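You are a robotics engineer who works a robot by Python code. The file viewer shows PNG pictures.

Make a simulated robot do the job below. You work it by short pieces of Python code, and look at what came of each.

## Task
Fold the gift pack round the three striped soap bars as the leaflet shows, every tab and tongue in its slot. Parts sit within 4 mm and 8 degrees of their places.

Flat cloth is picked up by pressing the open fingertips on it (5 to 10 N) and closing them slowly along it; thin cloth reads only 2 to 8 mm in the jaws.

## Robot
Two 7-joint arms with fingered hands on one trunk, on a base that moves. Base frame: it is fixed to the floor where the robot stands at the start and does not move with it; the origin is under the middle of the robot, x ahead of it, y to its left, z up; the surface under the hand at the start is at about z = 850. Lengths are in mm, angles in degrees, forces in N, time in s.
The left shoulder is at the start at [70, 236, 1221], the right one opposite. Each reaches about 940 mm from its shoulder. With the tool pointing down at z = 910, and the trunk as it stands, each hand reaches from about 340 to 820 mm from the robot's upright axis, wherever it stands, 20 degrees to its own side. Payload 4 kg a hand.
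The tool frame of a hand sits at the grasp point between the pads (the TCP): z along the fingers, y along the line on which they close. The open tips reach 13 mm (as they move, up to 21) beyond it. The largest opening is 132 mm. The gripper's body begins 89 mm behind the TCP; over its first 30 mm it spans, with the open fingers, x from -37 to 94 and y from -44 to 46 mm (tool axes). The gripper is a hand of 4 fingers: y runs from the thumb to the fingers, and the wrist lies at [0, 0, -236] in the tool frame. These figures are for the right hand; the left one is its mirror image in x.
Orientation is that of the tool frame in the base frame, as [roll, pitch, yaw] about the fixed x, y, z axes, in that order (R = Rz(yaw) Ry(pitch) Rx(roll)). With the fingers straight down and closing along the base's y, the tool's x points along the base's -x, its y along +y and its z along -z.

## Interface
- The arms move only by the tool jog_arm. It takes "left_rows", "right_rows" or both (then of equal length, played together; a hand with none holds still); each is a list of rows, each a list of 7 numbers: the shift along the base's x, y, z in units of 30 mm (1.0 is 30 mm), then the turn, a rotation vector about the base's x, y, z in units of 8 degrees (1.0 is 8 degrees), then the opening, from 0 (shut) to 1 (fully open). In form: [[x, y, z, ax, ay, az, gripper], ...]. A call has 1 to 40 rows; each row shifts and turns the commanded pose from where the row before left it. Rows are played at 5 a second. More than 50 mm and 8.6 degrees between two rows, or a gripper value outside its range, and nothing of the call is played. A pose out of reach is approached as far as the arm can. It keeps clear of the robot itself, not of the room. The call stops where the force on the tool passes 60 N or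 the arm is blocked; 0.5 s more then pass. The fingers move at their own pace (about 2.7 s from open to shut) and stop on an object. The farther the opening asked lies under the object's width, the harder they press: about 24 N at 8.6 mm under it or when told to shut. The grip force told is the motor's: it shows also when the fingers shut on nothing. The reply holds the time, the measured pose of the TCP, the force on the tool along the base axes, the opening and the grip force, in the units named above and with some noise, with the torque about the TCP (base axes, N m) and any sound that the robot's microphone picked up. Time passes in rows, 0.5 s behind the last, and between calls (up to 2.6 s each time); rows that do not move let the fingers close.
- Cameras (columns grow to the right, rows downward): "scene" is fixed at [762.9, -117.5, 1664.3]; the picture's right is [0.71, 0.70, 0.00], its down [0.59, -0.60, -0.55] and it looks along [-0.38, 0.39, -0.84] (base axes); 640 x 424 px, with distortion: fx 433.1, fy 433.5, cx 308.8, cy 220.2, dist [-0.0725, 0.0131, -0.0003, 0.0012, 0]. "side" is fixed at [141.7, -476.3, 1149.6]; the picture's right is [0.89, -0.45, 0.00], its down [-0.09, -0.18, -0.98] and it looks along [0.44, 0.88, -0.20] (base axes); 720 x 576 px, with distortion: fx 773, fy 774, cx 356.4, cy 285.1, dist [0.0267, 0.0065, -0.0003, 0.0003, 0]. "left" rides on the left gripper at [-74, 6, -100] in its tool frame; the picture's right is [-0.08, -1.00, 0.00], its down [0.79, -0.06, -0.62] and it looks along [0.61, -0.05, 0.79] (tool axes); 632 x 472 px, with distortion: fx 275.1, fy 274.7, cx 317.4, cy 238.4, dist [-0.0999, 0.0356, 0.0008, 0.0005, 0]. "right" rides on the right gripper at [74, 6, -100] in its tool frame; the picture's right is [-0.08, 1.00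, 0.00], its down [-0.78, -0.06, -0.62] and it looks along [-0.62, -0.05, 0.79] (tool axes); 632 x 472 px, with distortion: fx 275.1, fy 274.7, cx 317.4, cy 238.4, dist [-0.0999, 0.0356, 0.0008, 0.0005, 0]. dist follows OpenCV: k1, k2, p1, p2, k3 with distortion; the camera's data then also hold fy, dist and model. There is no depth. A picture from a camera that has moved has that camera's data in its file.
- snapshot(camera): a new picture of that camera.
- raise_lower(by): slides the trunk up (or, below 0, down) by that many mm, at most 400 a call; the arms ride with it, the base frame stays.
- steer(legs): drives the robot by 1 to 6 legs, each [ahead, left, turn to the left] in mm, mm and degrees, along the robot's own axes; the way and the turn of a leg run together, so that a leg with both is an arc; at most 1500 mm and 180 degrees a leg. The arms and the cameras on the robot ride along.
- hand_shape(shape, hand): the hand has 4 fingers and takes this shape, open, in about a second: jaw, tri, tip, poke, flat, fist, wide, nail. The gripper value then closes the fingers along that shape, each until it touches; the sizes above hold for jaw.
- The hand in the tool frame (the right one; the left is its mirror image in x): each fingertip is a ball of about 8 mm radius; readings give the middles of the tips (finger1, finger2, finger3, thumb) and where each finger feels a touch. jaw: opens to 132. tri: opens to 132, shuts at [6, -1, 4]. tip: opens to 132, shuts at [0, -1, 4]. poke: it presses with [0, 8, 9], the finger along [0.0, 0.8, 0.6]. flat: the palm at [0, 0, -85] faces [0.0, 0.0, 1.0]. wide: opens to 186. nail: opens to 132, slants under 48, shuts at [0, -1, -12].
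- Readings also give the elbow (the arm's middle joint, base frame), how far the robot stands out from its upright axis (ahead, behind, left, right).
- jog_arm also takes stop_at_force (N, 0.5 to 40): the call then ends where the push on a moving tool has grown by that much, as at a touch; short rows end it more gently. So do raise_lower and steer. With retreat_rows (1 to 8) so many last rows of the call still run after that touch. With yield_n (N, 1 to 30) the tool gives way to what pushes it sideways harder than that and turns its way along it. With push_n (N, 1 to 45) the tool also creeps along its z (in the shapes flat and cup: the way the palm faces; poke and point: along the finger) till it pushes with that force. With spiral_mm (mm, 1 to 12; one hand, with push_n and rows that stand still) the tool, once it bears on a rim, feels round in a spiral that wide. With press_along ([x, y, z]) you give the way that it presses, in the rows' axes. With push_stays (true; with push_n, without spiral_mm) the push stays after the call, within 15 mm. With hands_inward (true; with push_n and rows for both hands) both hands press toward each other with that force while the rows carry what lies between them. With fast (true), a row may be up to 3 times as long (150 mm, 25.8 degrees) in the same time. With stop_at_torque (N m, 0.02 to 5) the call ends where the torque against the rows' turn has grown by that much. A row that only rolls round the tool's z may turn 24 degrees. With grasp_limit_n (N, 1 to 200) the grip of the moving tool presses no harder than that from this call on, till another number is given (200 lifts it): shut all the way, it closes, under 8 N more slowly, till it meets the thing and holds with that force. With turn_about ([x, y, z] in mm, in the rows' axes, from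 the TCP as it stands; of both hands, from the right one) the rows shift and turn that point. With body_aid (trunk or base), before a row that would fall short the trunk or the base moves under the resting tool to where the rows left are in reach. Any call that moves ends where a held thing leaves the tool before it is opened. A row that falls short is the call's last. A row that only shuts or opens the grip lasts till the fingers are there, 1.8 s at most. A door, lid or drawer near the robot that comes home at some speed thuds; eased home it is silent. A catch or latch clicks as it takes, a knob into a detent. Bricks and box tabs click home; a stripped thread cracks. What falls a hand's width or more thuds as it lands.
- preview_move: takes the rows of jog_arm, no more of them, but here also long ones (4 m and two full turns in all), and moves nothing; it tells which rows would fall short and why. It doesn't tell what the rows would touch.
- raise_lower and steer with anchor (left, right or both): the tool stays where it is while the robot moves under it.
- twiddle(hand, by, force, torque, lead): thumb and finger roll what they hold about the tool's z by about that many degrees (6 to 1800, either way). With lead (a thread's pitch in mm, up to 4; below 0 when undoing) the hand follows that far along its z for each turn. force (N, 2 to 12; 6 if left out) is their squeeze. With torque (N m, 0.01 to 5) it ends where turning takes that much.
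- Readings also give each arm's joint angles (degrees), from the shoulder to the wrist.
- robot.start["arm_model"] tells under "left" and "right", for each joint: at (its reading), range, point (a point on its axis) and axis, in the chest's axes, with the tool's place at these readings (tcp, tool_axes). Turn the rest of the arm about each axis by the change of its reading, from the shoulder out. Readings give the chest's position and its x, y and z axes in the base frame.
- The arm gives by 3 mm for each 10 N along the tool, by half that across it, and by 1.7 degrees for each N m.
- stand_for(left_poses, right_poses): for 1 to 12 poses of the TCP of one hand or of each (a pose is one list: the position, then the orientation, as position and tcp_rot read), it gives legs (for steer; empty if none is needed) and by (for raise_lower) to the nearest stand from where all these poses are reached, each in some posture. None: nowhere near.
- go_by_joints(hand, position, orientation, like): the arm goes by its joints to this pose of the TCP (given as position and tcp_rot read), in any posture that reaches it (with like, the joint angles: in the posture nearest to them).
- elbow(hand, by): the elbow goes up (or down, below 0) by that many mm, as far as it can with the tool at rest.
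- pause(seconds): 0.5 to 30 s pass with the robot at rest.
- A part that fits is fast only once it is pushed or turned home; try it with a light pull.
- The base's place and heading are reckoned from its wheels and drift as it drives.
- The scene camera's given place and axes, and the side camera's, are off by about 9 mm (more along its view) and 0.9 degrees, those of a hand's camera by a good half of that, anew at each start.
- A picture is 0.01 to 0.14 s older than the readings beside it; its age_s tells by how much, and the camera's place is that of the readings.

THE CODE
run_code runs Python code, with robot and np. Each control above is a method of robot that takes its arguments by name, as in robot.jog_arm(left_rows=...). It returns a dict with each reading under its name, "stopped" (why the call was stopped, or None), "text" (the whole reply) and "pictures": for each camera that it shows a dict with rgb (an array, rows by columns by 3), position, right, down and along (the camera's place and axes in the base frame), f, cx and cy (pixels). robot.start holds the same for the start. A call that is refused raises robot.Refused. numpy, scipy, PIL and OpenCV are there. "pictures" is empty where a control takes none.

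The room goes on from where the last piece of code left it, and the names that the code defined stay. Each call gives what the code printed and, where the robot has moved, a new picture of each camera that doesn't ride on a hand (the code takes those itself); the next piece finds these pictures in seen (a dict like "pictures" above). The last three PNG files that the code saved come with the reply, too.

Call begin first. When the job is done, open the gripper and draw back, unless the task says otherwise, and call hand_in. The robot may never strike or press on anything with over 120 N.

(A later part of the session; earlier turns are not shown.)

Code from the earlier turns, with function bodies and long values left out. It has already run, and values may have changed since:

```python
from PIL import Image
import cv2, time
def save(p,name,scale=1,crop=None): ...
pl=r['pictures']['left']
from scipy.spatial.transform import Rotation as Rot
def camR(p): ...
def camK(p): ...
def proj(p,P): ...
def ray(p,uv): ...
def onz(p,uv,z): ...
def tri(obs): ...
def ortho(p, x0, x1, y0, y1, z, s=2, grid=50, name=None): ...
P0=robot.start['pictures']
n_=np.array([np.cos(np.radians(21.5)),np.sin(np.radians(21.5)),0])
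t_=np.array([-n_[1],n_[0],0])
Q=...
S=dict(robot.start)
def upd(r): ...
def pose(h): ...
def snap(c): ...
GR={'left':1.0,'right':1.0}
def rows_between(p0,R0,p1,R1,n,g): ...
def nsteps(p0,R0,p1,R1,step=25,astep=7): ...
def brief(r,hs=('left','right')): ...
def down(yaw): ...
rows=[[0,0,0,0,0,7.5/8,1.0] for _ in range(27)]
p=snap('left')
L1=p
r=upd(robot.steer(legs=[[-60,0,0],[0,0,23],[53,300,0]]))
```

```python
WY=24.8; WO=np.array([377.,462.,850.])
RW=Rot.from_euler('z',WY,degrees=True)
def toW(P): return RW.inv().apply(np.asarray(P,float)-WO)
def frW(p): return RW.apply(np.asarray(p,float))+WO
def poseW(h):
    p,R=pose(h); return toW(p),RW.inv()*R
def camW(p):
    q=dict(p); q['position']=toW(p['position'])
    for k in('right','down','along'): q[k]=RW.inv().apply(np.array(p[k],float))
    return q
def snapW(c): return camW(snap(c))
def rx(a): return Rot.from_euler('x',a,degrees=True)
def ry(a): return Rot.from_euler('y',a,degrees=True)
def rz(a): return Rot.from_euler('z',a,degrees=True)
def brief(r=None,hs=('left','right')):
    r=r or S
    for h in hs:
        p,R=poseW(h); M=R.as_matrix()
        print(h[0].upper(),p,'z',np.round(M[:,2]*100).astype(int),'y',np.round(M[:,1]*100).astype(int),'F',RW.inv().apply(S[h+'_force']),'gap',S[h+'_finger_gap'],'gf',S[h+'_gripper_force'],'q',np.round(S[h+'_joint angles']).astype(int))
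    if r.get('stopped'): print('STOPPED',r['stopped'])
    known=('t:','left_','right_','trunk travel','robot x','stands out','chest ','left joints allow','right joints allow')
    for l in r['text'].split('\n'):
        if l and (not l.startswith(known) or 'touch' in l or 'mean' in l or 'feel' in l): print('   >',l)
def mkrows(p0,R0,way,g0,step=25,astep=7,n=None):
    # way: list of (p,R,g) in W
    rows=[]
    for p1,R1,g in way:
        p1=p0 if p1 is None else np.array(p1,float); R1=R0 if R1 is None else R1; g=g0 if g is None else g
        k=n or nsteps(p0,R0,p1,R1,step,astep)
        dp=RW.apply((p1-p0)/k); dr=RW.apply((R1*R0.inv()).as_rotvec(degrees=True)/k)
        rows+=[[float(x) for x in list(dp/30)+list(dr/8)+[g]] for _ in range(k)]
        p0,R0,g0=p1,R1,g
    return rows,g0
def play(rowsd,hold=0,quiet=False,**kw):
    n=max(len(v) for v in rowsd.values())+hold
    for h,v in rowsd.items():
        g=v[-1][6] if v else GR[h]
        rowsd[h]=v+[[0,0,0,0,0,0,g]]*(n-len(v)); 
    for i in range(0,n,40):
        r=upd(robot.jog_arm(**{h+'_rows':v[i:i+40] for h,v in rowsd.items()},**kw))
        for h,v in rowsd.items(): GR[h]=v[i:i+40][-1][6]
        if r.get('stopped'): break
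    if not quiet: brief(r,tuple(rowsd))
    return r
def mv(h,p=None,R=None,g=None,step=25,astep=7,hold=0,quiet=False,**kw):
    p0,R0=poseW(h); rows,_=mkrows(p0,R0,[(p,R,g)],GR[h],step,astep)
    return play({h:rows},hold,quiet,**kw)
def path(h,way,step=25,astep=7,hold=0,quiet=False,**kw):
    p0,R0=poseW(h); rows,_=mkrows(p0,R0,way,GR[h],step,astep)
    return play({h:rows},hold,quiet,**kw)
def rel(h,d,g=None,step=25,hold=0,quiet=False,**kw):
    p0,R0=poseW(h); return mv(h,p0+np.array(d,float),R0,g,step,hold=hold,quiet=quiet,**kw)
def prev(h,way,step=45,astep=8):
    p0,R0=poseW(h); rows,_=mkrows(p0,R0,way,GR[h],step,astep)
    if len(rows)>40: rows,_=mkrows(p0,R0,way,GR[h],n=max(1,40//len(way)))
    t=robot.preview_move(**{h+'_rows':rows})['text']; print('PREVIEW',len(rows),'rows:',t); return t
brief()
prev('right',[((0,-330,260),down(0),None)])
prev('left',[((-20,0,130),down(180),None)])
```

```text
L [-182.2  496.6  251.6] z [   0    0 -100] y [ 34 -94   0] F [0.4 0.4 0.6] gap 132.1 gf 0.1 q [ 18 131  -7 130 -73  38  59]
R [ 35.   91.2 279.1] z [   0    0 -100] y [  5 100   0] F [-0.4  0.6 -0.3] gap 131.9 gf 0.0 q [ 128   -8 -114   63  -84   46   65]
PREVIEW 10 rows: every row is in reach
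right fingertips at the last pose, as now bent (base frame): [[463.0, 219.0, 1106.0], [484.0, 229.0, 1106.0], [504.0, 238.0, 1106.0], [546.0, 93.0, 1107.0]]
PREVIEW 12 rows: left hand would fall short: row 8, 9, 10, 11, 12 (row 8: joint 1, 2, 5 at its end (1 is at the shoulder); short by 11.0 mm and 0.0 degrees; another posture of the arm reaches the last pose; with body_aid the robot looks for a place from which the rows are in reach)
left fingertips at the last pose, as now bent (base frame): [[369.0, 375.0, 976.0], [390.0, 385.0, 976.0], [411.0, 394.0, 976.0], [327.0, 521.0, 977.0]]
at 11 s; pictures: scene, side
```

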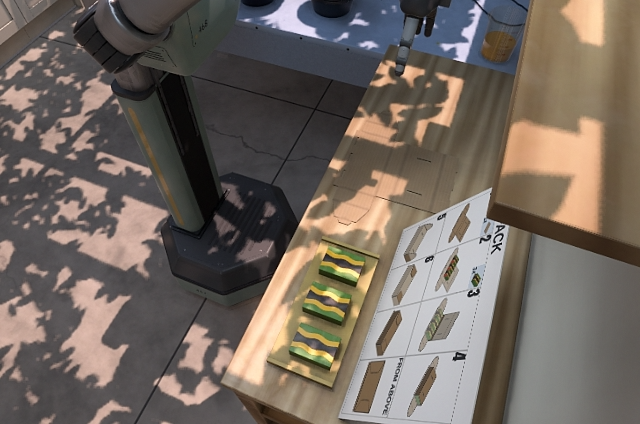

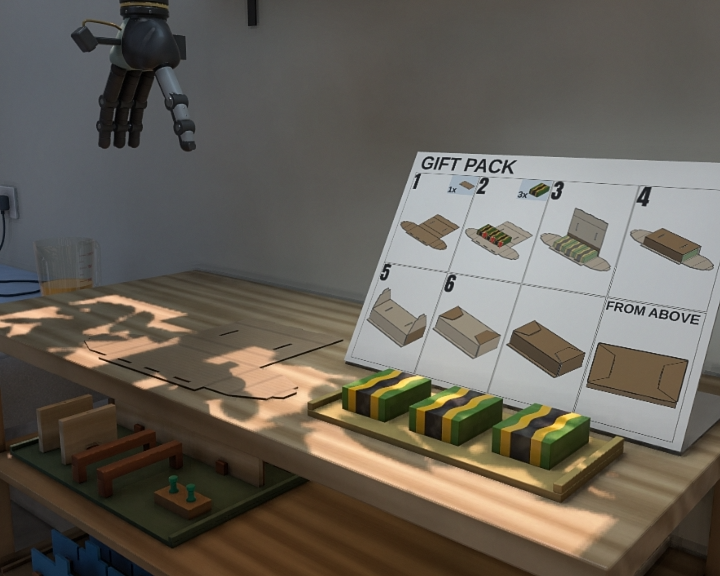

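```python
from scipy.optimize import least_squares
AM=robot.start['arm_model']
def chest():
    return np.array(S['chest position'],float),np.array(S['chest axes'],float).T
def rodr(a,th):
    K=np.array([[0,-a[2],a[1]],[a[2],0,-a[0]],[-a[1],a[0],0]]); return np.eye(3)+np.sin(th)*K+(1-np.cos(th))*K@K
AMn={h:dict(at=np.array(AM[h]['at']),pt=np.array(AM[h]['point']),ax=np.array([np.array(a)/np.linalg.norm(a) for a in AM[h]['axis']]),tcp=np.array(AM[h]['tcp']),TA=np.array(AM[h]['tool_axes']).T,rng=np.array(AM[h]['range'])) for h in AM}
def fk(h,q,dz=0,pts=False):
    m=AMn[h]; R=np.eye(3); t=np.zeros(3); PP=[]
    for i in range(7):
        PP.append(R@m['pt'][i]+t)
        Ri=rodr(m['ax'][i],np.radians(q[i]-m['at'][i])); ti=m['pt'][i]-Ri@m['pt'][i]
        t=R@ti+t; R=R@Ri
    c,C=chest(); c=c+[0,0,dz]
    p=C@(R@m['tcp']+t)+c; M=RW.inv().as_matrix()@C@R@m['TA']
    if pts: return toW(p),M,toW(np.array(PP)@C.T+c)
    return toW(p),M
def ik(h,p,R,q0,dz=0,w=0.02,marg=4):
    m=AMn[h]; Rm=R.as_matrix(); lo=m['rng'][:,0]+marg; hi=m['rng'][:,1]-marg
    q0=np.clip(q0,lo+.01,hi-.01)
    def f(q):
        pp,M=fk(h,q,dz); E=M@Rm.T
        return np.r_[pp-p,200*cv2.Rodrigues(E)[0].ravel(),w*(q-q0)]
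    s=least_squares(f,q0,bounds=(lo,hi),max_nfev=60)
    return s.x,np.linalg.norm(s.fun[:6])
def iks(h,p,R,dz=0,N=25,seed=0):
    rs=np.random.RandomState(seed); m=AMn[h]; out=[]
    for _ in range(N):
        q,e=ik(h,np.array(p,float),R,rs.uniform(m['rng'][:,0],m['rng'][:,1]),dz,w=0.002)
        if e<1:
            mg=np.minimum(q-m['rng'][:,0],m['rng'][:,1]-q).min(); out.append((mg,q))
    out.sort(key=lambda x:-x[0]); return out
for h in('left','right'):
    print(fk(h,S[h+'_joint angles'],pts=True),poseW(h)[0])
for dz in (0,100,200):
  print('dz',dz)
  for mg,q in iks('left',(0,50,50),down(180),dz)[:5]: print(round(mg),q,fk('left',q,dz,True)[2][3])
```

```text
(array([-186.7,  493.4,  252.6]), array([[ 0.9,  0.3,  0. ],
       [ 0.3, -0.9, -0. ],
       [ 0. ,  0. , -1. ]]), array([[-448.3,  226. ,  369.9],
       [-445. ,  299.1,  369.8],
       [-463.1,  378.9,  434.4],
       [-474.9,  566. ,  592.4],
       [-218.7,  455.9,  550.3],
       [-187.8,  493.8,  488.9],
       [-187.6,  493.8,  433.9]])) [-182.2  496.6  251.6]
(array([ 31.1,  90.4, 280.2]), array([[-1.,  0.,  0.],
       [ 0.,  1., -0.],
       [-0., -0., -1.]]), array([[-462.8,  -98.3,  370.1],
       [-466.1, -171.4,  370.2],
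       [-384.1, -161.4,  433.8],
       [-186.7, -109.9,  569.8],
       [ -19.5,  117. ,  570.8],
       [  30.7,   90.9,  516.5],
       [  30.9,   90.8,  461.5]])) [ 35.   91.2 279.1]
dz 0
dz 100
4 [ 82.1   9.  -97.8  78.9 -79.7  -6.   72.4] [-100.2  307.5  417.5]
4 [ 81.9   9.  -97.5  78.8 -79.9  -6.2  72.3] [-100.4  307.5  416.7]
4 [ 81.9   9.  -97.5  78.8 -79.9  -6.2  72.3] [-100.4  307.5  416.7]
dz 200
15 [  20.7   -7.8  -33.2   77.5   28.8 -100.3  -82.1] [-302.9  228.   259.3]
14 [ 18.7  -8.8 -26.2  79.3   3.3 -99.9 -63.2] [-312.4  225.9  255.5]
14 [ 18.5  -9.1 -25.   79.4  -0.7 -99.9 -60.2] [-313.1  225.   255.5]
13 [  18.5  -10.4  -20.    78.6  -18.1 -100.1  -47.4] [-312.9  219.4  257. ]
12 [  18.9  -11.2  -17.4   77.8  -26.8 -100.2  -40.9] [-310.8  215.9  258.7]
at 11 s; pictures: none, as the robot has not moved
```

```python
def ikm(h,p,R,q0,dz=0):
    # solution pulled toward the middle of ranges
    m=AMn[h]; Rm=R.as_matrix(); lo=m['rng'][:,0]+.5; hi=m['rng'][:,1]-.5
    def f(q):
        pp,M=fk(h,q,dz); E=M@Rm.T
        d=np.minimum(q-m['rng'][:,0],m['rng'][:,1]-q)
        return np.r_[pp-p,200*cv2.Rodrigues(E)[0].ravel(),0.02*np.maximum(0,35-d)]
    s=least_squares(f,np.clip(q0,lo+.01,hi-.01),bounds=(lo,hi),max_nfev=80)
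    q=s.x
    return q,np.linalg.norm(s.fun[:6]),np.minimum(q-m['rng'][:,0],m['rng'][:,1]-q).min()
def fams(h,p,R,dz=0,N=14):
    rs=np.random.RandomState(1); m=AMn[h]; out=[]
    for _ in range(N):
        q,e,mg=ikm(h,np.array(p,float),R,rs.uniform(m['rng'][:,0],m['rng'][:,1]),dz)
        if e<1 and all(np.abs(q-o[1])[:6].max()>35 for o in out): out.append((mg,q))
    out.sort(key=lambda x:-x[0]); return out
t0=time.time()
for dz in (-100,0,120,240):
  for nm,p,R in [('down c',(0,0,20),down(180)),('down far',(200,50,20),down(180)),('down hi',(0,50,200),down(180)),('tilt30 fwd',(0,0,20),ry(-30)*down(180)),('tilt30 inward',(0,50,20),rx(-30)*down(180))]:
    print(dz,nm,[(round(mg),list(np.round(q).astype(int))) for mg,q in fams('left',p,R,dz,8)[:2]].__repr__().replace('np.int64',''))
print(time.time()-t0)
```

```text
-100 down c [(21, [(119), (-2), (-120), (85), (-62), (31), (90)])]
-100 down far [(5, [(70), (-18), (-8), (35), (7), (-106), (-74)])]
-100 down hi []
-100 tilt30 fwd []
-100 tilt30 inward [(14, [(86), (34), (-80), (102), (-70), (8), (72)])]
0 down c [(21, [(104), (-2), (-119), (82), (-63), (18), (87)])]
0 down far [(7, [(67), (-16), (-6), (25), (-15), (-93), (-56)])]
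0 down hi [(24, [(131), (5), (-123), (92), (-60), (40), (89)])]
0 tilt30 fwd [(10, [(28), (4), (-52), (108), (-1), (-105), (-35)])]
0 tilt30 inward [(18, [(73), (33), (-80), (98), (-66), (-1), (63)])]
120 down c [(9, [(25), (-11), (-37), (77), (26), (-106), (-74)])]
120 down far []
120 down hi [(13, [(108), (8), (-111), (90), (-71), (18), (84)])]
120 tilt30 fwd [(28, [(27), (7), (-54), (94), (-38), (-87), (5)]), (27, [(26), (8), (-65), (96), (21), (-88), (-44)])]
120 tilt30 inward [(41, [(76), (29), (-106), (90), (-41), (3), (60)]), (13, [(47), (26), (-58), (84), (-71), (-17), (40)])]
240 down c [(15, [(57), (-7), (-83), (40), (-69), (-28), (41)]), (10, [(23), (-13), (-29), (60), (-2), (-86), (-55)])]
240 down far []
240 down hi [(15, [(92), (7), (-112), (83), (-69), (5), (79)])]
240 tilt30 fwd [(30, [(25), (7), (-68), (78), (8), (-70), (-27)]), (1, [(2), (-22), (-29), (73), (49), (-45), (-108)])]
240 tilt30 inward [(37, [(65), (22), (-110), (71), (-31), (6), (51)]), (22, [(36), (17), (-51), (63), (-62), (-22), (15)])]
14.888612270355225
at 11 s; pictures: none, as the robot has not moved
```

```python
def gj(h,p,R,like=None):
    kw={} if like is None else dict(like=[float(x) for x in like])
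    r=upd(robot.go_by_joints(hand=h,position=[float(x) for x in frW(p)],orientation=[float(x) for x in (RW*R).as_euler('xyz',degrees=True)],**kw)); brief(r,(h,)); return r
mv('right',(-40,-330,260),down(0),step=40)
f=fams('left',(-20,120,220),down(180)); print(f)
gj('left',(-20,120,220),down(180),like=[125,5,-122,92,-60,35,89])
print(S['chest position'])
```

```text
R [ -41.5 -328.8  261.3] z [   0    0 -100] y [  0 100   0] F [-1.6 -0.1  0.7] gap 131.9 gf 0.1 q [ 152   44 -146  101  -78   38   37]
[(np.float64(12.747795454806422), array([ 129.7,   18.5, -115.4,  101.5,  -71.3,   34.4,   82.8]))]
L [-20.2 119.7 219.9] z [   0    0 -100] y [   0 -100    0] F [0.4 0.  0.4] gap 132.2 gf 0.0 q [ 134   17 -120  104  -66   37   86]
[-121.7, 302.4, 1220.8]
at 20 s; pictures: scene, side
```

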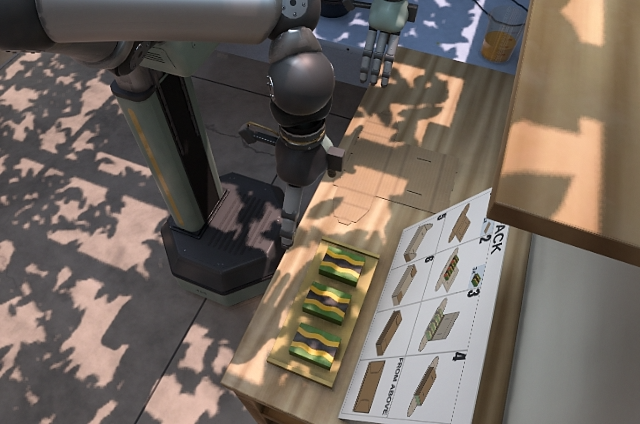

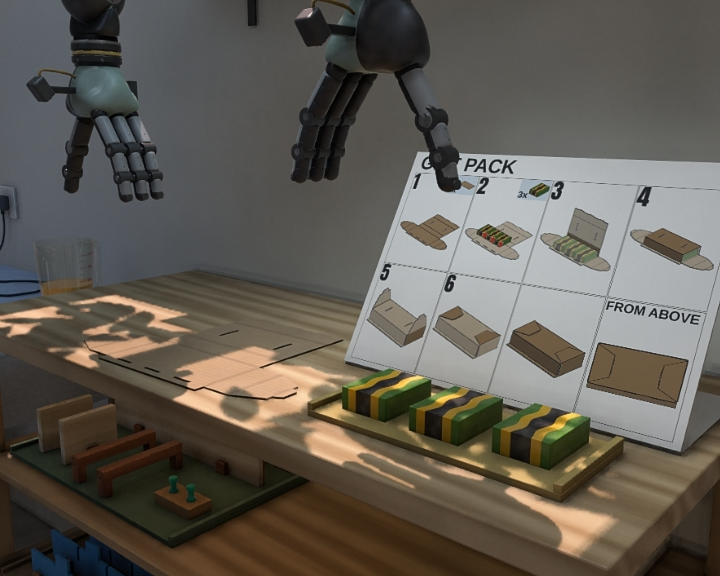

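```python
LV=[]
for p in [(10,100,60),(10,0,60),(10,-100,60),(130,0,60)]:
    mv('left',p,down(180),hold=2); LV.append(snapW('left'))
ortho(LV[1],-100,260,-220,220,2.5,3,name='a.png')
ortho(LV[3],60,260,-130,130,2.5,5,name='b.png')
save(LV[1],'c.png',2)
```

```text
L [  8.8 100.7  60. ] z [   0    1 -100] y [   0 -100   -1] F [ 0.7 -0.6  1.3] gap 132.2 gf 0.0 q [ 116   11 -127   97  -56   21   87]
   > left_mean force: [0.44, 0.17, 0.15]
   > right_mean force: [0.12, 0.05, 0.14]
L [11.1  0.3 59.5] z [   0    0 -100] y [   0 -100    0] F [ 0.1  0.5 -0.3] gap 132.2 gf 0.1 q [ 113   -3 -123   84  -58   26   90]
   > left_mean force: [0.1, 0.01, -0.06]
   > right_mean force: [0.03, 0.19, -0.12]
L [   9.3 -100.6   60.3] z [  -1    0 -100] y [  -1 -100    0] F [0.  0.  0.9] gap 132.2 gf 0.0 q [ 109  -20 -123   63  -61   34   88]
   > left_mean force: [0.26, -0.23, 0.22]
   > right_mean force: [0.29, 0.44, 0.05]
L [132.5   0.8  61. ] z [   1   -1 -100] y [   0 -100    1] F [0.6 0.3 0.2] gap 132.2 gf 0.1 q [ 104  -16 -136   43  -61   44   68]
   > left_mean force: [0.02, 0.13, -0.17]
   > right_mean force: [-0.02, -0.02, 0.13]
at 28 s; pictures: scene, side, a.png, b.png, c.png
```

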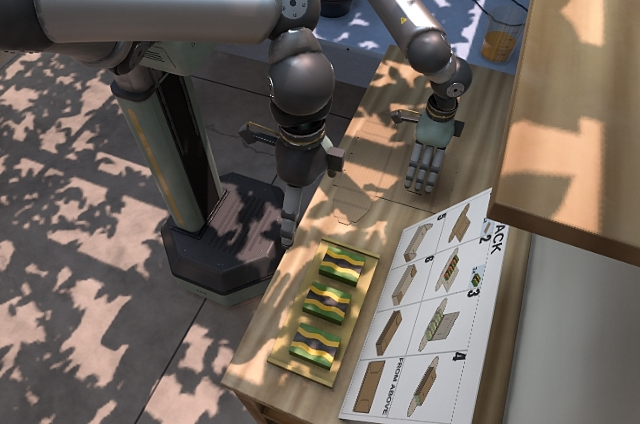

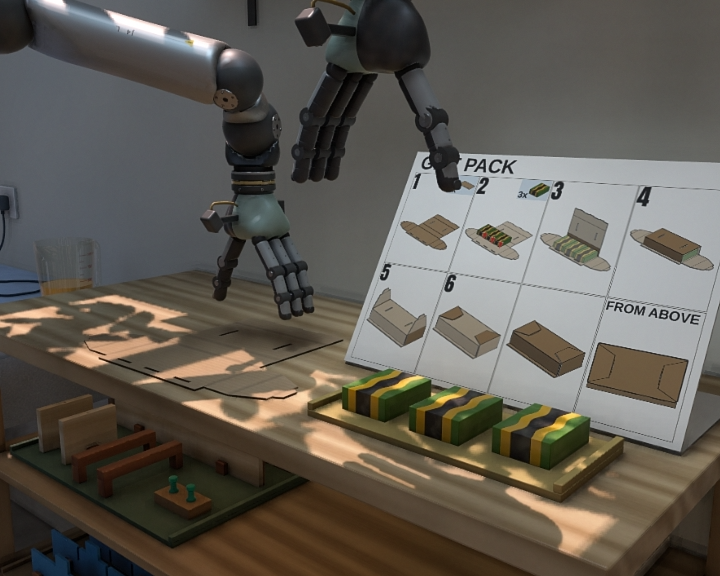

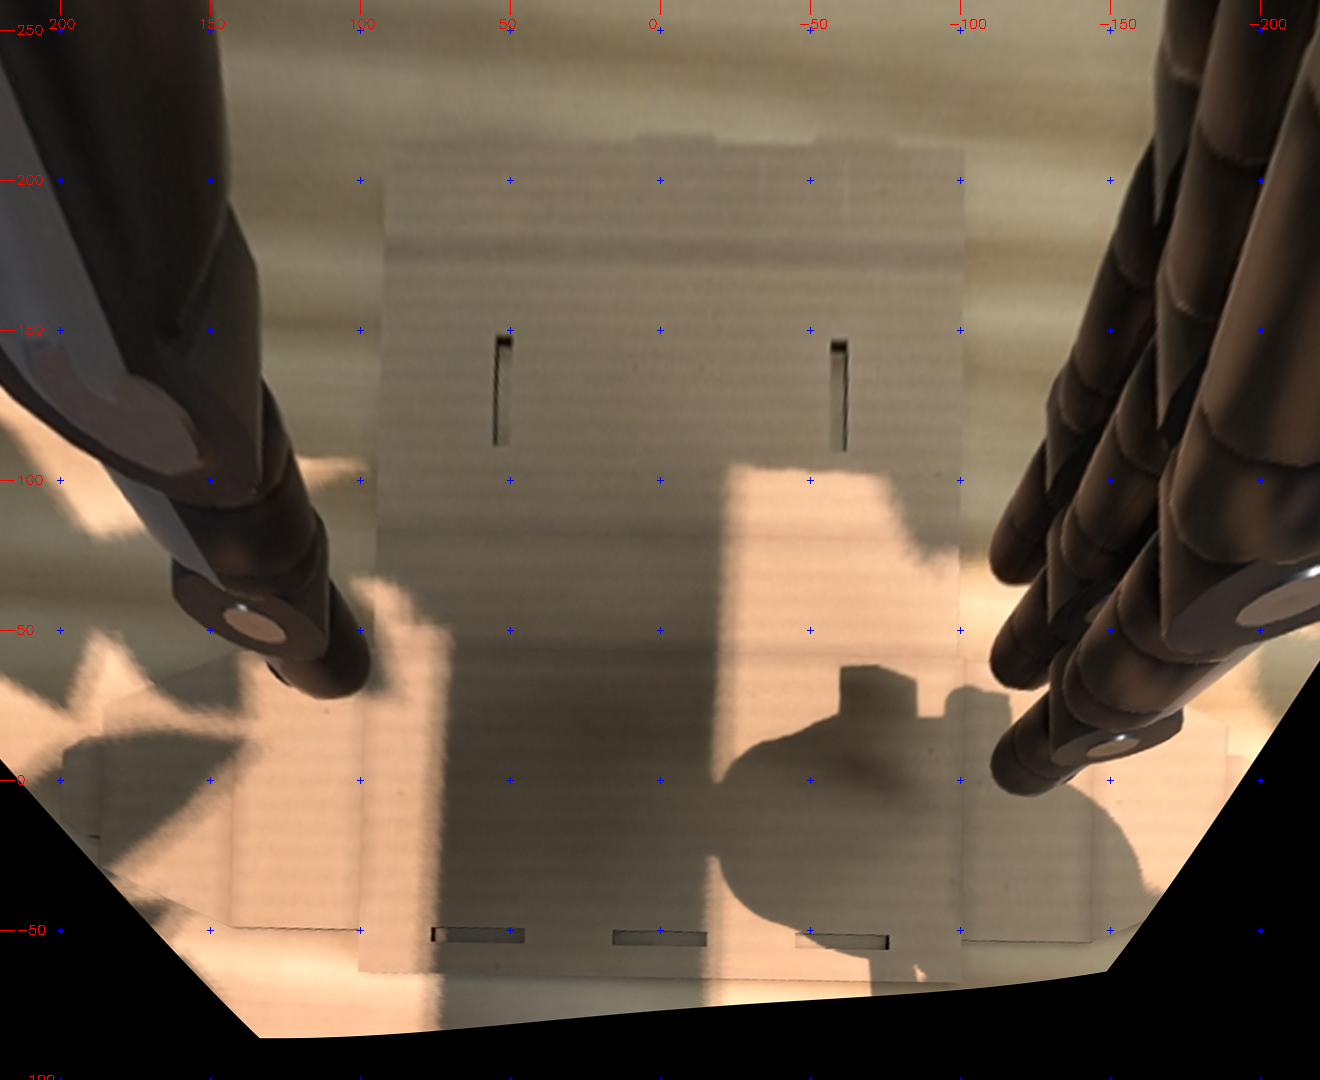

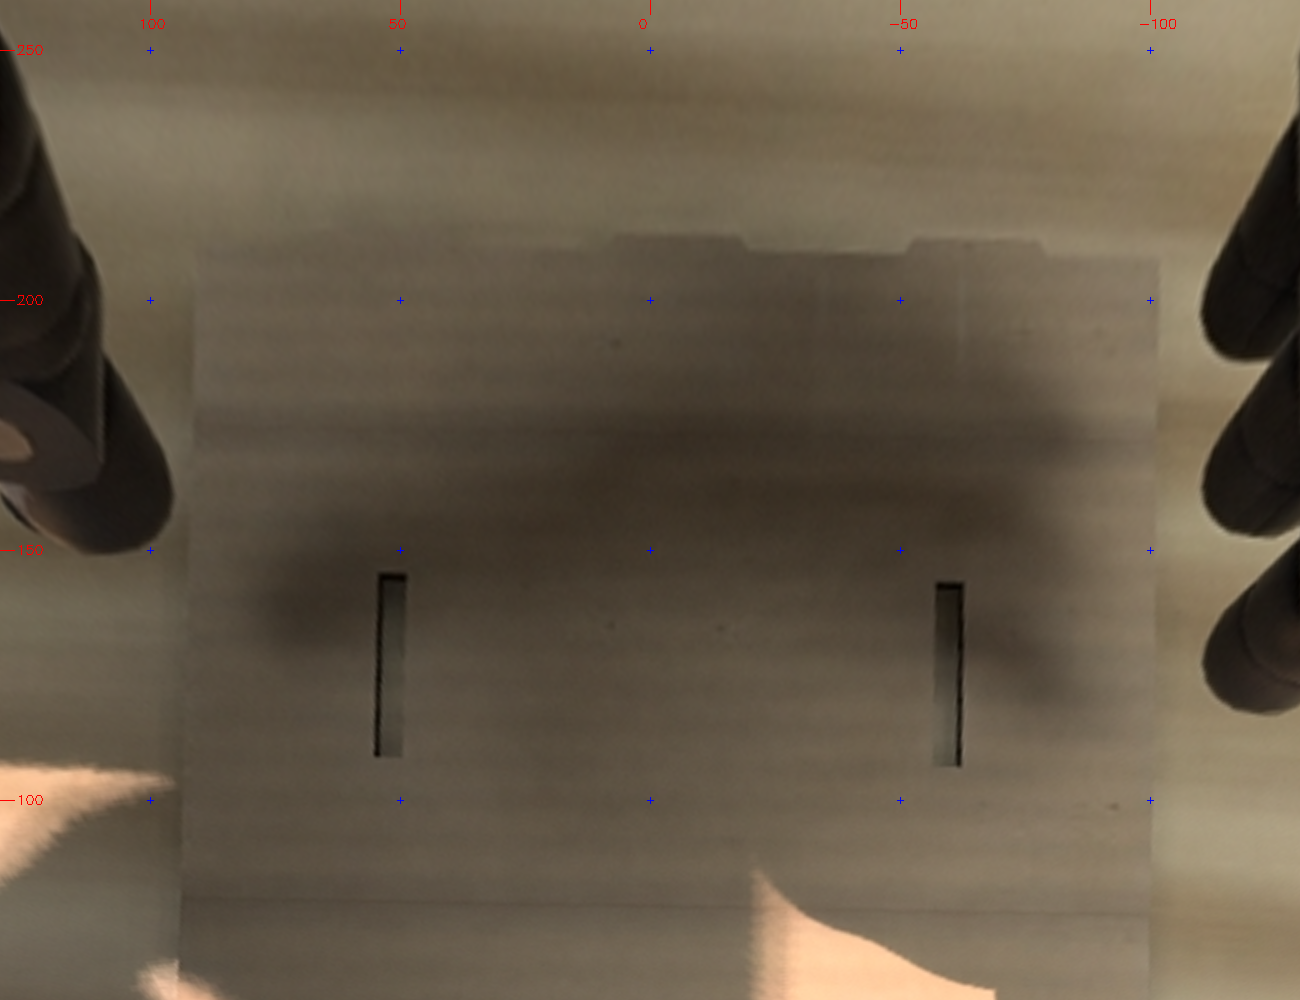

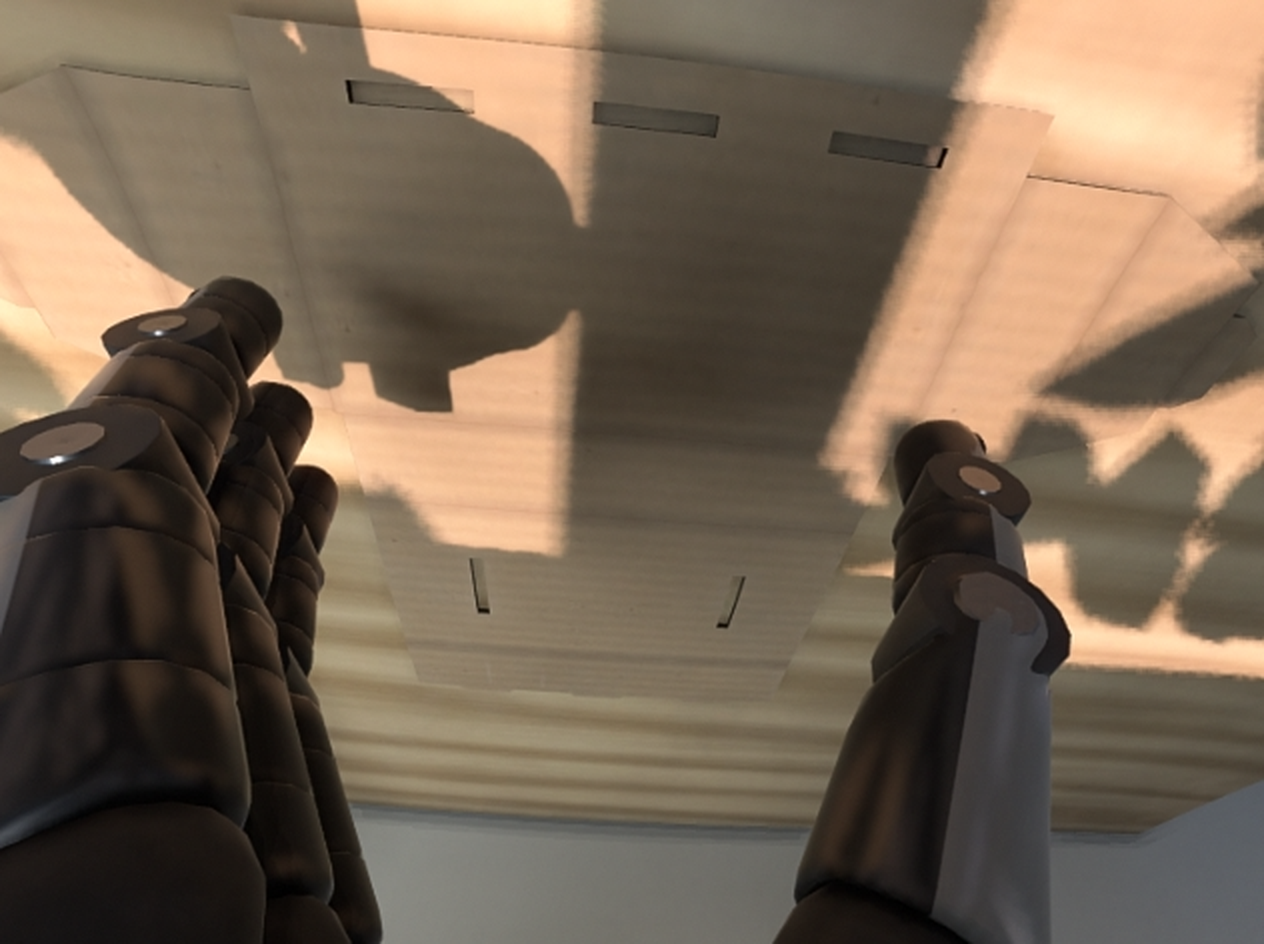

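```python
mv('left',(20,100,150),down(180),quiet=True)
r=upd(robot.hand_shape(shape='nail',hand='left')); print(r['text'])
ims=[]
for g in (1.0,0.6,0.36,0.25,0.12,0.0):
    r=mv('left',g=g,hold=6,quiet=True); print(g,S['left_finger_gap'],S['left_fingertips'])
    ims.append(snapW('left')['rgb'][100:400,100:560])
Image.fromarray(np.vstack([np.hstack(ims[:3]),np.hstack(ims[3:])])).save('a.png')
```

```text
t: 31.3
left_position: [350.4, 559.3, 1000.1]
left_tcp_rot: [-180.0, 0.1, 24.8]
left_force: [0.4, -1.0, 0.2]
left_moment: [-0.01, 0.01, -0.06]
left_finger_gap: 132.2
left_gripper_force: 0.0
left_shape: nail
left_fingertips: [[-22.8, 101.1, -10.8], [0.2, 74.1, 4.7], [22.7, 101.3, -10.9], [-0.5, -75.7, 2.9]]
left_joint angles: [119.3, 14.6, -115.4, 94.0, -70.6, 26.9, 80.3]
left_elbow: [111.5, 719.7, 1375.6]
right_position: [478.0, 144.5, 1110.9]
right_tcp_rot: [179.7, -0.1, -155.1]
right_force: [0.6, 0.0, -0.1]
right_moment: [-0.02, -0.02, 0.0]
right_finger_gap: 131.9
right_gripper_force: 0.0
right_shape: jaw
right_fingertips: [[22.7, 74.5, 4.8], [-0.1, 74.0, 5.9], [-24.1, 73.9, 5.1], [0.3, -74.3, 4.3]]
right_joint angles: [151.9, 44.4, -146.0, 100.8, -77.8, 37.8, 36.9]
right_elbow: [249.1, -44.9, 1438.3]
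trunk travel left (down, up): [-700.0, 240.0]
robot x, y, heading: [-125.4, 301.9, 22.1]
stands out: [588.0, 288.0, 368.0, 553.0]
chest position: [-123.1, 302.7, 1219.5]
chest axes: [[0.9256, 0.3784, -0.0036], [-0.3784, 0.9256, 0.0011], [0.0037, 0.0003, 1.0]]
1.0 132.2 [[-23.6, 102.9, -12.1], [0.2, 74.1, 4.7], [23.5, 103.1, -11.7], [-0.2, -76.4, 4.0]]
0.6 79.2 [[-23.6, 102.9, -12.1], [0.4, 46.9, 5.7], [23.5, 103.1, -11.7], [0.2, -49.2, 4.3]]
0.36 48.6 [[-23.3, 101.1, -10.9], [-0.2, 32.4, -10.7], [22.1, 101.2, -11.7], [-0.1, -33.1, -11.7]]
0.25 32.2 [[-23.2, 99.2, -8.7], [-0.1, 23.6, -11.7], [22.8, 98.6, -8.7], [-0.2, -25.9, -12.3]]
0.12 15.9 [[-22.7, 102.9, -13.3], [-0.4, 15.9, -11.2], [22.5, 98.2, -7.9], [-0.4, -18.1, -12.7]]
0.0 0.0 [[-23.2, 83.6, 2.0], [-1.0, 3.9, -11.6], [23.3, 81.0, 1.6], [-0.4, -7.6, -13.2]]
at 47 s; pictures: scene, side, a.png
```

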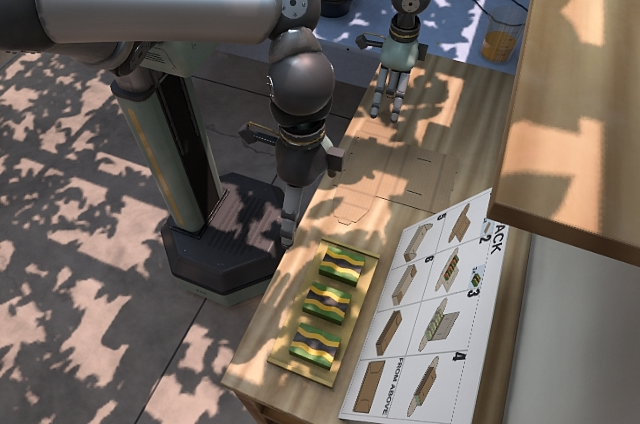

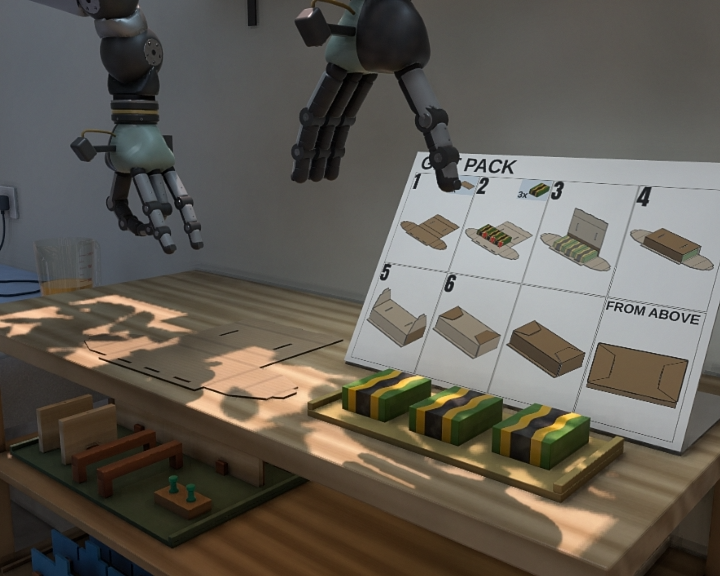

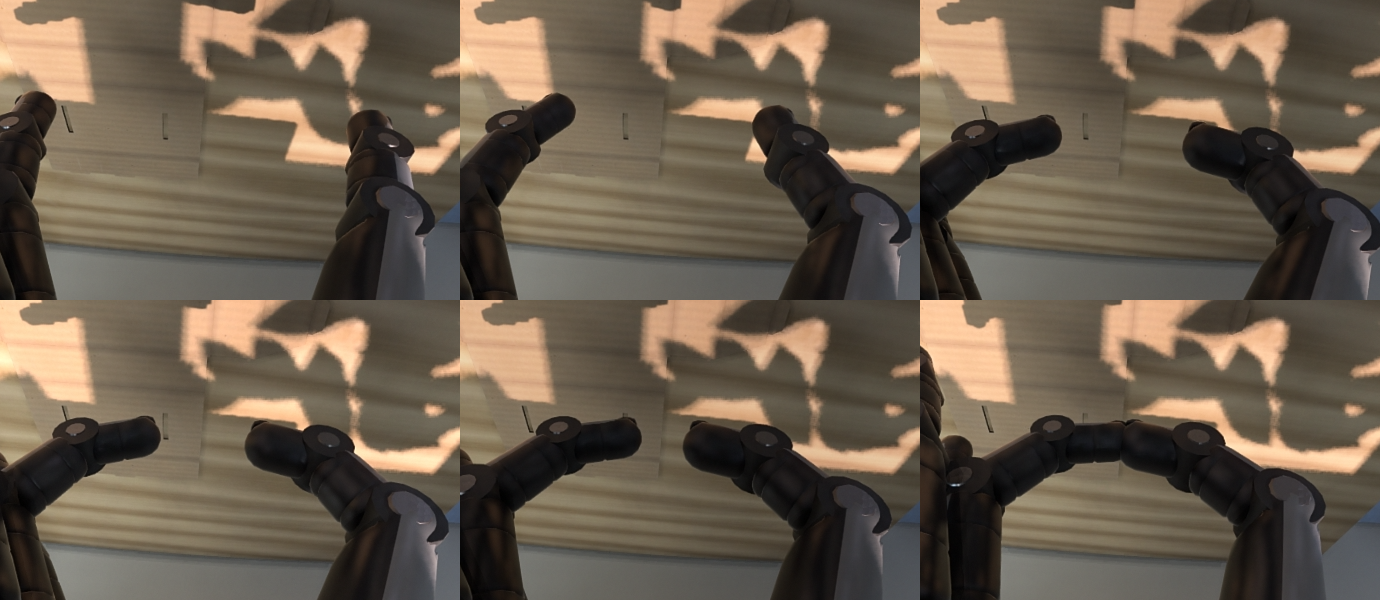

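```python
mv('left',g=0.3,hold=3,quiet=True)
print(camW(seen['side'])['position'],camW(seen['scene'])['position'])
prev('right',[((-200,-480,260),down(20),None),((-390,-580,245),down(38.6),None)])
print(fams('right',(-390,-580,245),down(38.6)))
```

```text
[-607.2 -753.1  299.6] [ 107.2 -687.9  814.3]
PREVIEW 10 rows: right hand would fall short: row 2, 3, 4, 5, 6, 7, 8, 9, 10 (row 2: joint 3, 5 at its end (1 is at the shoulder); short by 41.0 mm and 4.0 degrees; another posture of the arm reaches the last pose; with body_aid the robot looks for a place from which the rows are in reach)
right fingertips at the last pose, as now bent (base frame): [[191.0, -215.0, 1090.0], [201.0, -194.0, 1090.0], [211.0, -174.0, 1090.0], [334.0, -261.0, 1092.0]]
[(np.float64(25.720612889910143), array([144.3,  15.3,  80.8, 113.4,  55.4,  42. ,  -8.1])), (np.float64(2.892698670310452), array([ 42.5, 139.7, -49.7, 110.3, -81.1,  33.4, -55.1]))]
at 49 s; pictures: scene, side
```

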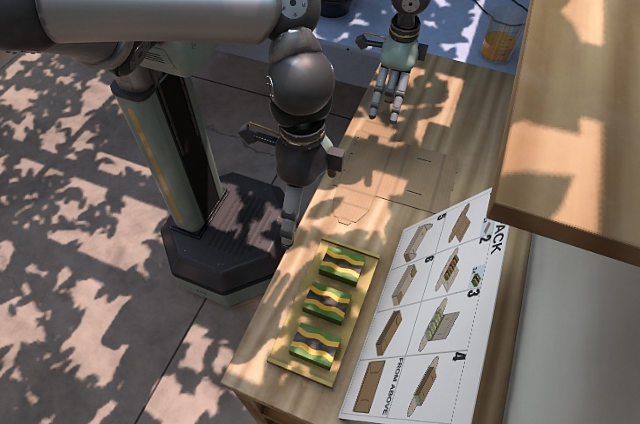

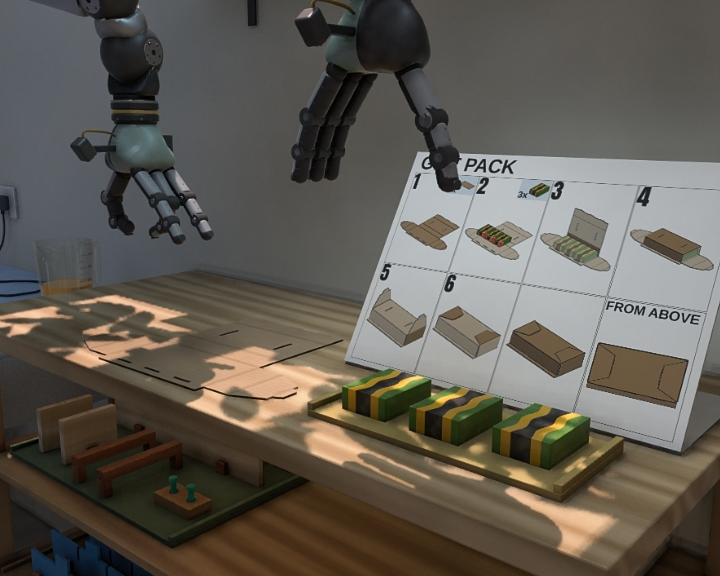

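```python
SC=camW(seen['side']); 
ax=SC['along']/np.linalg.norm(SC['along'])
Rt=Rot.from_rotvec(-np.radians(60)*np.array([.78,.62,0]))*down(38.6); print(Rt.as_matrix()[:,2])
pt=SC['position']+ax*280+SC['right']*60; print(pt)
prev('right',[((-150,-430,260),Rot.from_rotvec(-np.radians(35)*np.array([.78,.62,0]))*down(20),None),(pt,Rt,None)])
```

```text
[ 0.5 -0.7 -0.5]
[-355.6 -628.5  243. ]
PREVIEW 13 rows: right hand would fall short: row 3, 4, 5, 6, 7, 8, 9, 10, 11, 12, 13 (row 3: joint 3, 5 at its end (1 is at the shoulder); short by 15.0 mm and 4.0 degrees; another posture of the arm reaches the last pose; with body_aid the robot looks for a place from which the rows are in reach)
right fingertips at the last pose, as now bent (base frame): [[279.0, -263.0, 1027.0], [289.0, -243.0, 1027.0], [299.0, -222.0, 1027.0], [355.0, -276.0, 1156.0]]
at 49 s; pictures: scene, side
```

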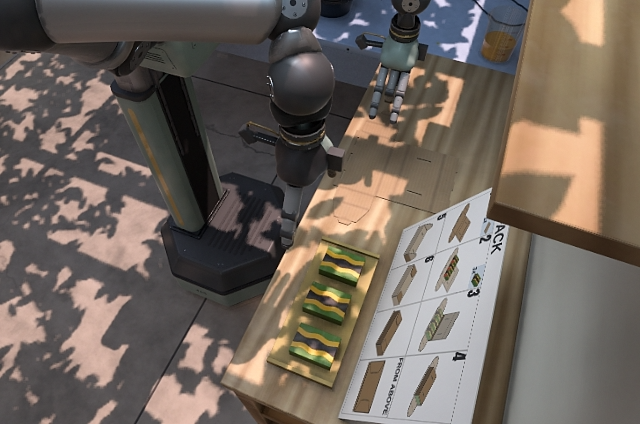

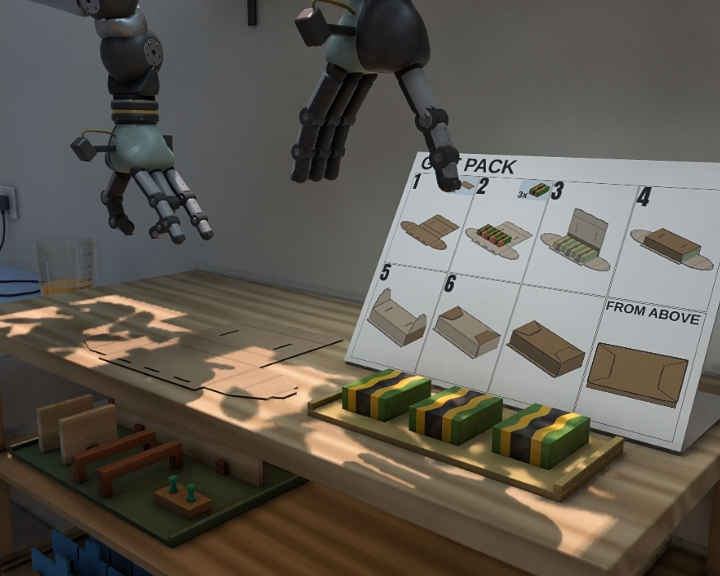

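```python
p=snapW('left'); print(S['left_fingertips'])
im=np.clip((p['rgb']/255.)**0.55*255,0,255).astype(np.uint8)
save(im,'a.png',4,(130,160,470,330))
mv('right',(-60,-330,200),down(38.6),quiet=False)
upd(robot.hand_shape(shape='nail',hand='right'))
mv('right',g=0.3,hold=10); print(S['right_fingertips'])
s=[snap('side')['rgb'].astype(float) for _ in range(4)]
im=np.clip((np.mean(s,0)/255.)**0.55*255,0,255).astype(np.uint8)
uv=proj(SC,poseW('right')[0]); print(uv); u,v=uv.astype(int)
save(im,'b.png',5,(u-140,v-130,u+110,v+40))
```

```text
[[-23.3, 102.3, -12.3], [0.4, 27.8, -10.6], [22.5, 101.7, -11.8], [-0.7, -30.3, -11.8]]
R [ -58.9 -329.6  200.7] z [   0    0 -100] y [-62  78   0] F [-0.1  0.2  0.4] gap 131.9 gf 0.1 q [ 150   50 -148  109  -73   30    5]
R [ -59.  -329.6  200.6] z [   0    0 -100] y [-62  78   0] F [-0.6 -0.2  0.7] gap 39.8 gf 0.0 q [ 150   50 -148  109  -73   30    5]
   > left_mean force: [-0.08, -0.08, 0.01]
   > right_mean force: [-0.06, -0.1, 0.0]
[[22.6, 103.5, -12.0], [0.0, 28.1, -11.2], [-22.6, 103.2, -12.1], [-0.4, -29.8, -13.2]]
[369.9 237.3]
at 56 s; pictures: scene, side, a.png, b.png
```

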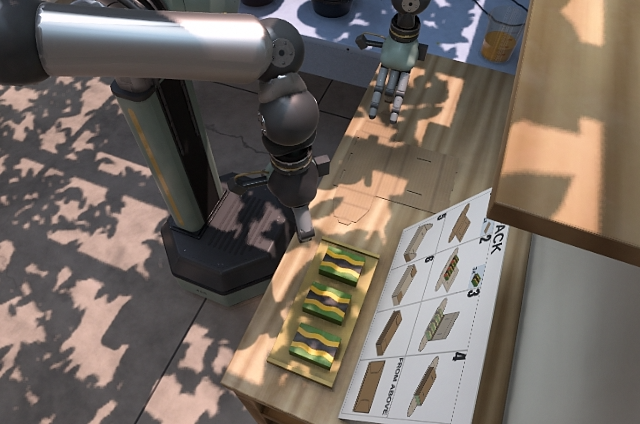

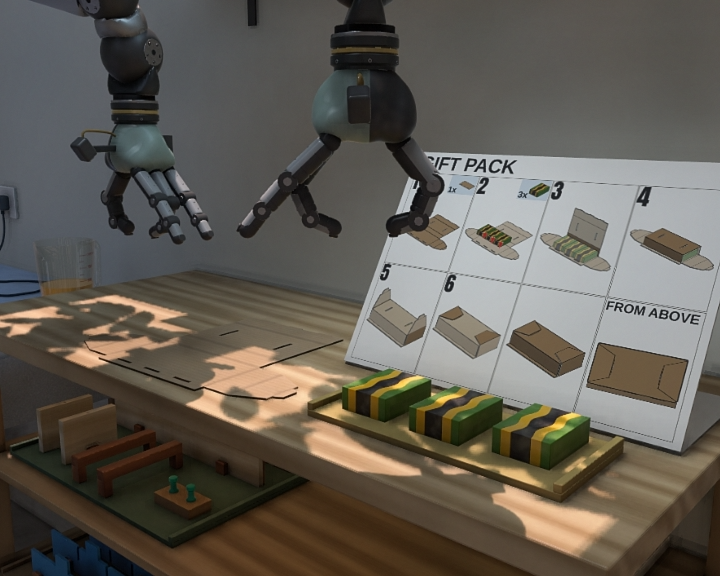

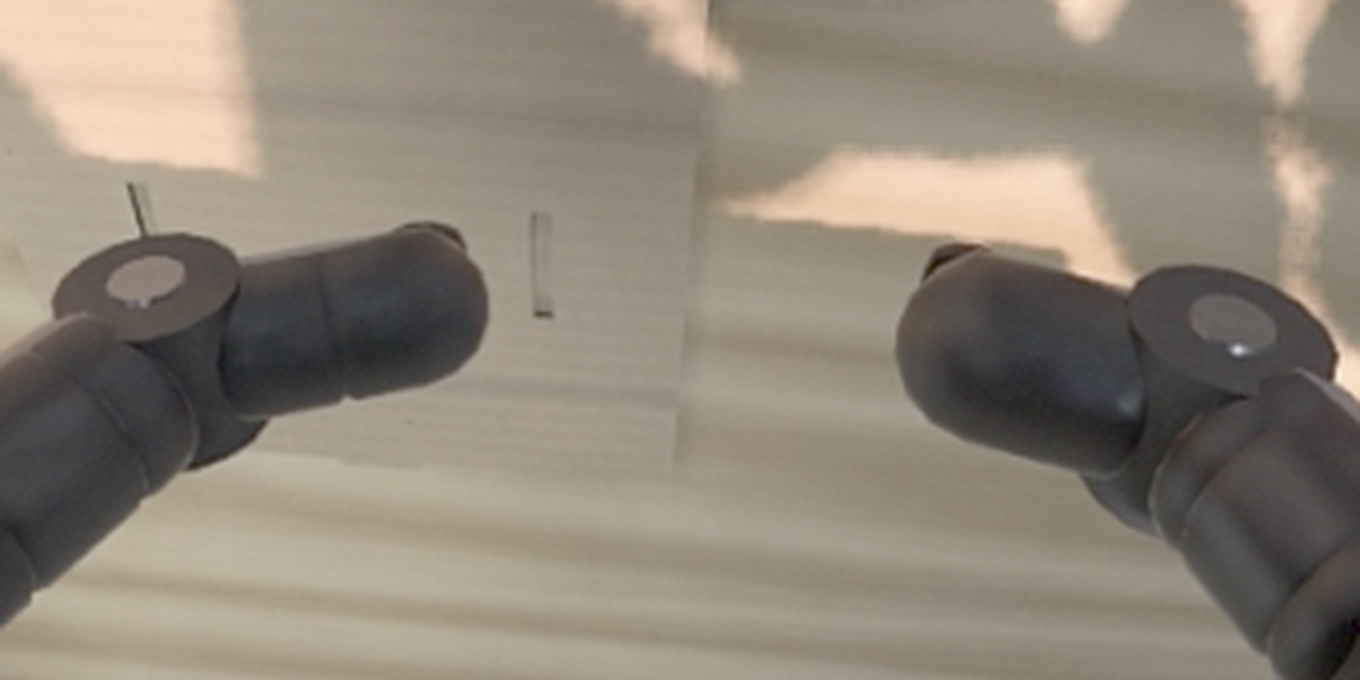

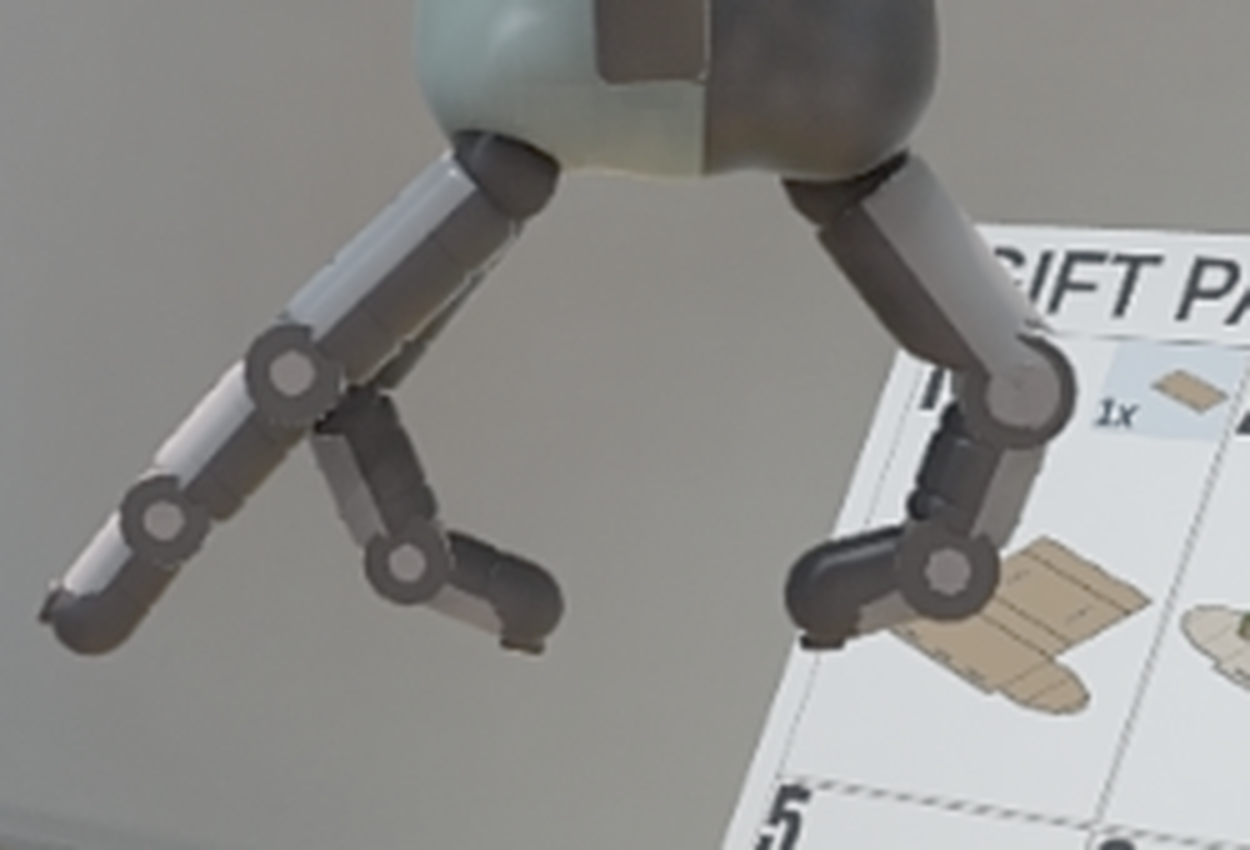

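```python
upd(robot.hand_shape(shape='jaw',hand='right')); GR['right']=1.0
sc=camW(seen['scene'])
# leaflet corners from scene + side
for a,b in [((394,228),(345,361)),((492,188),(416,152))]:
    print(tri([(sc,a),(SC,b)]))
mv('right',(-20,-300,130),down(0),hold=2); R1=snapW('right'); save(R1,'a.png',2)
ortho(R1,-120,160,-540,-160,34,3,name='b.png')
```

```text
(array([ 112.9, -154.9,   10.1]), [array([0.2, 1.2]), array([-1.8, -1.1])])
(array([ 240. , -181.7,  261.5]), [array([-0.9, -4.5]), array([4.9, 3.1])])
R [ -21.5 -300.6  128.8] z [   0    0 -100] y [  1 100   0] F [ 0.4  0.1 -0.3] gap 130.6 gf 0.0 q [ 130   49 -135  104  -72   21   46]
   > left_mean force: [0.03, -0.35, -0.38]
   > right_mean force: [0.02, 0.15, -0.15]
at 59 s; pictures: scene, side, a.png, b.png
```

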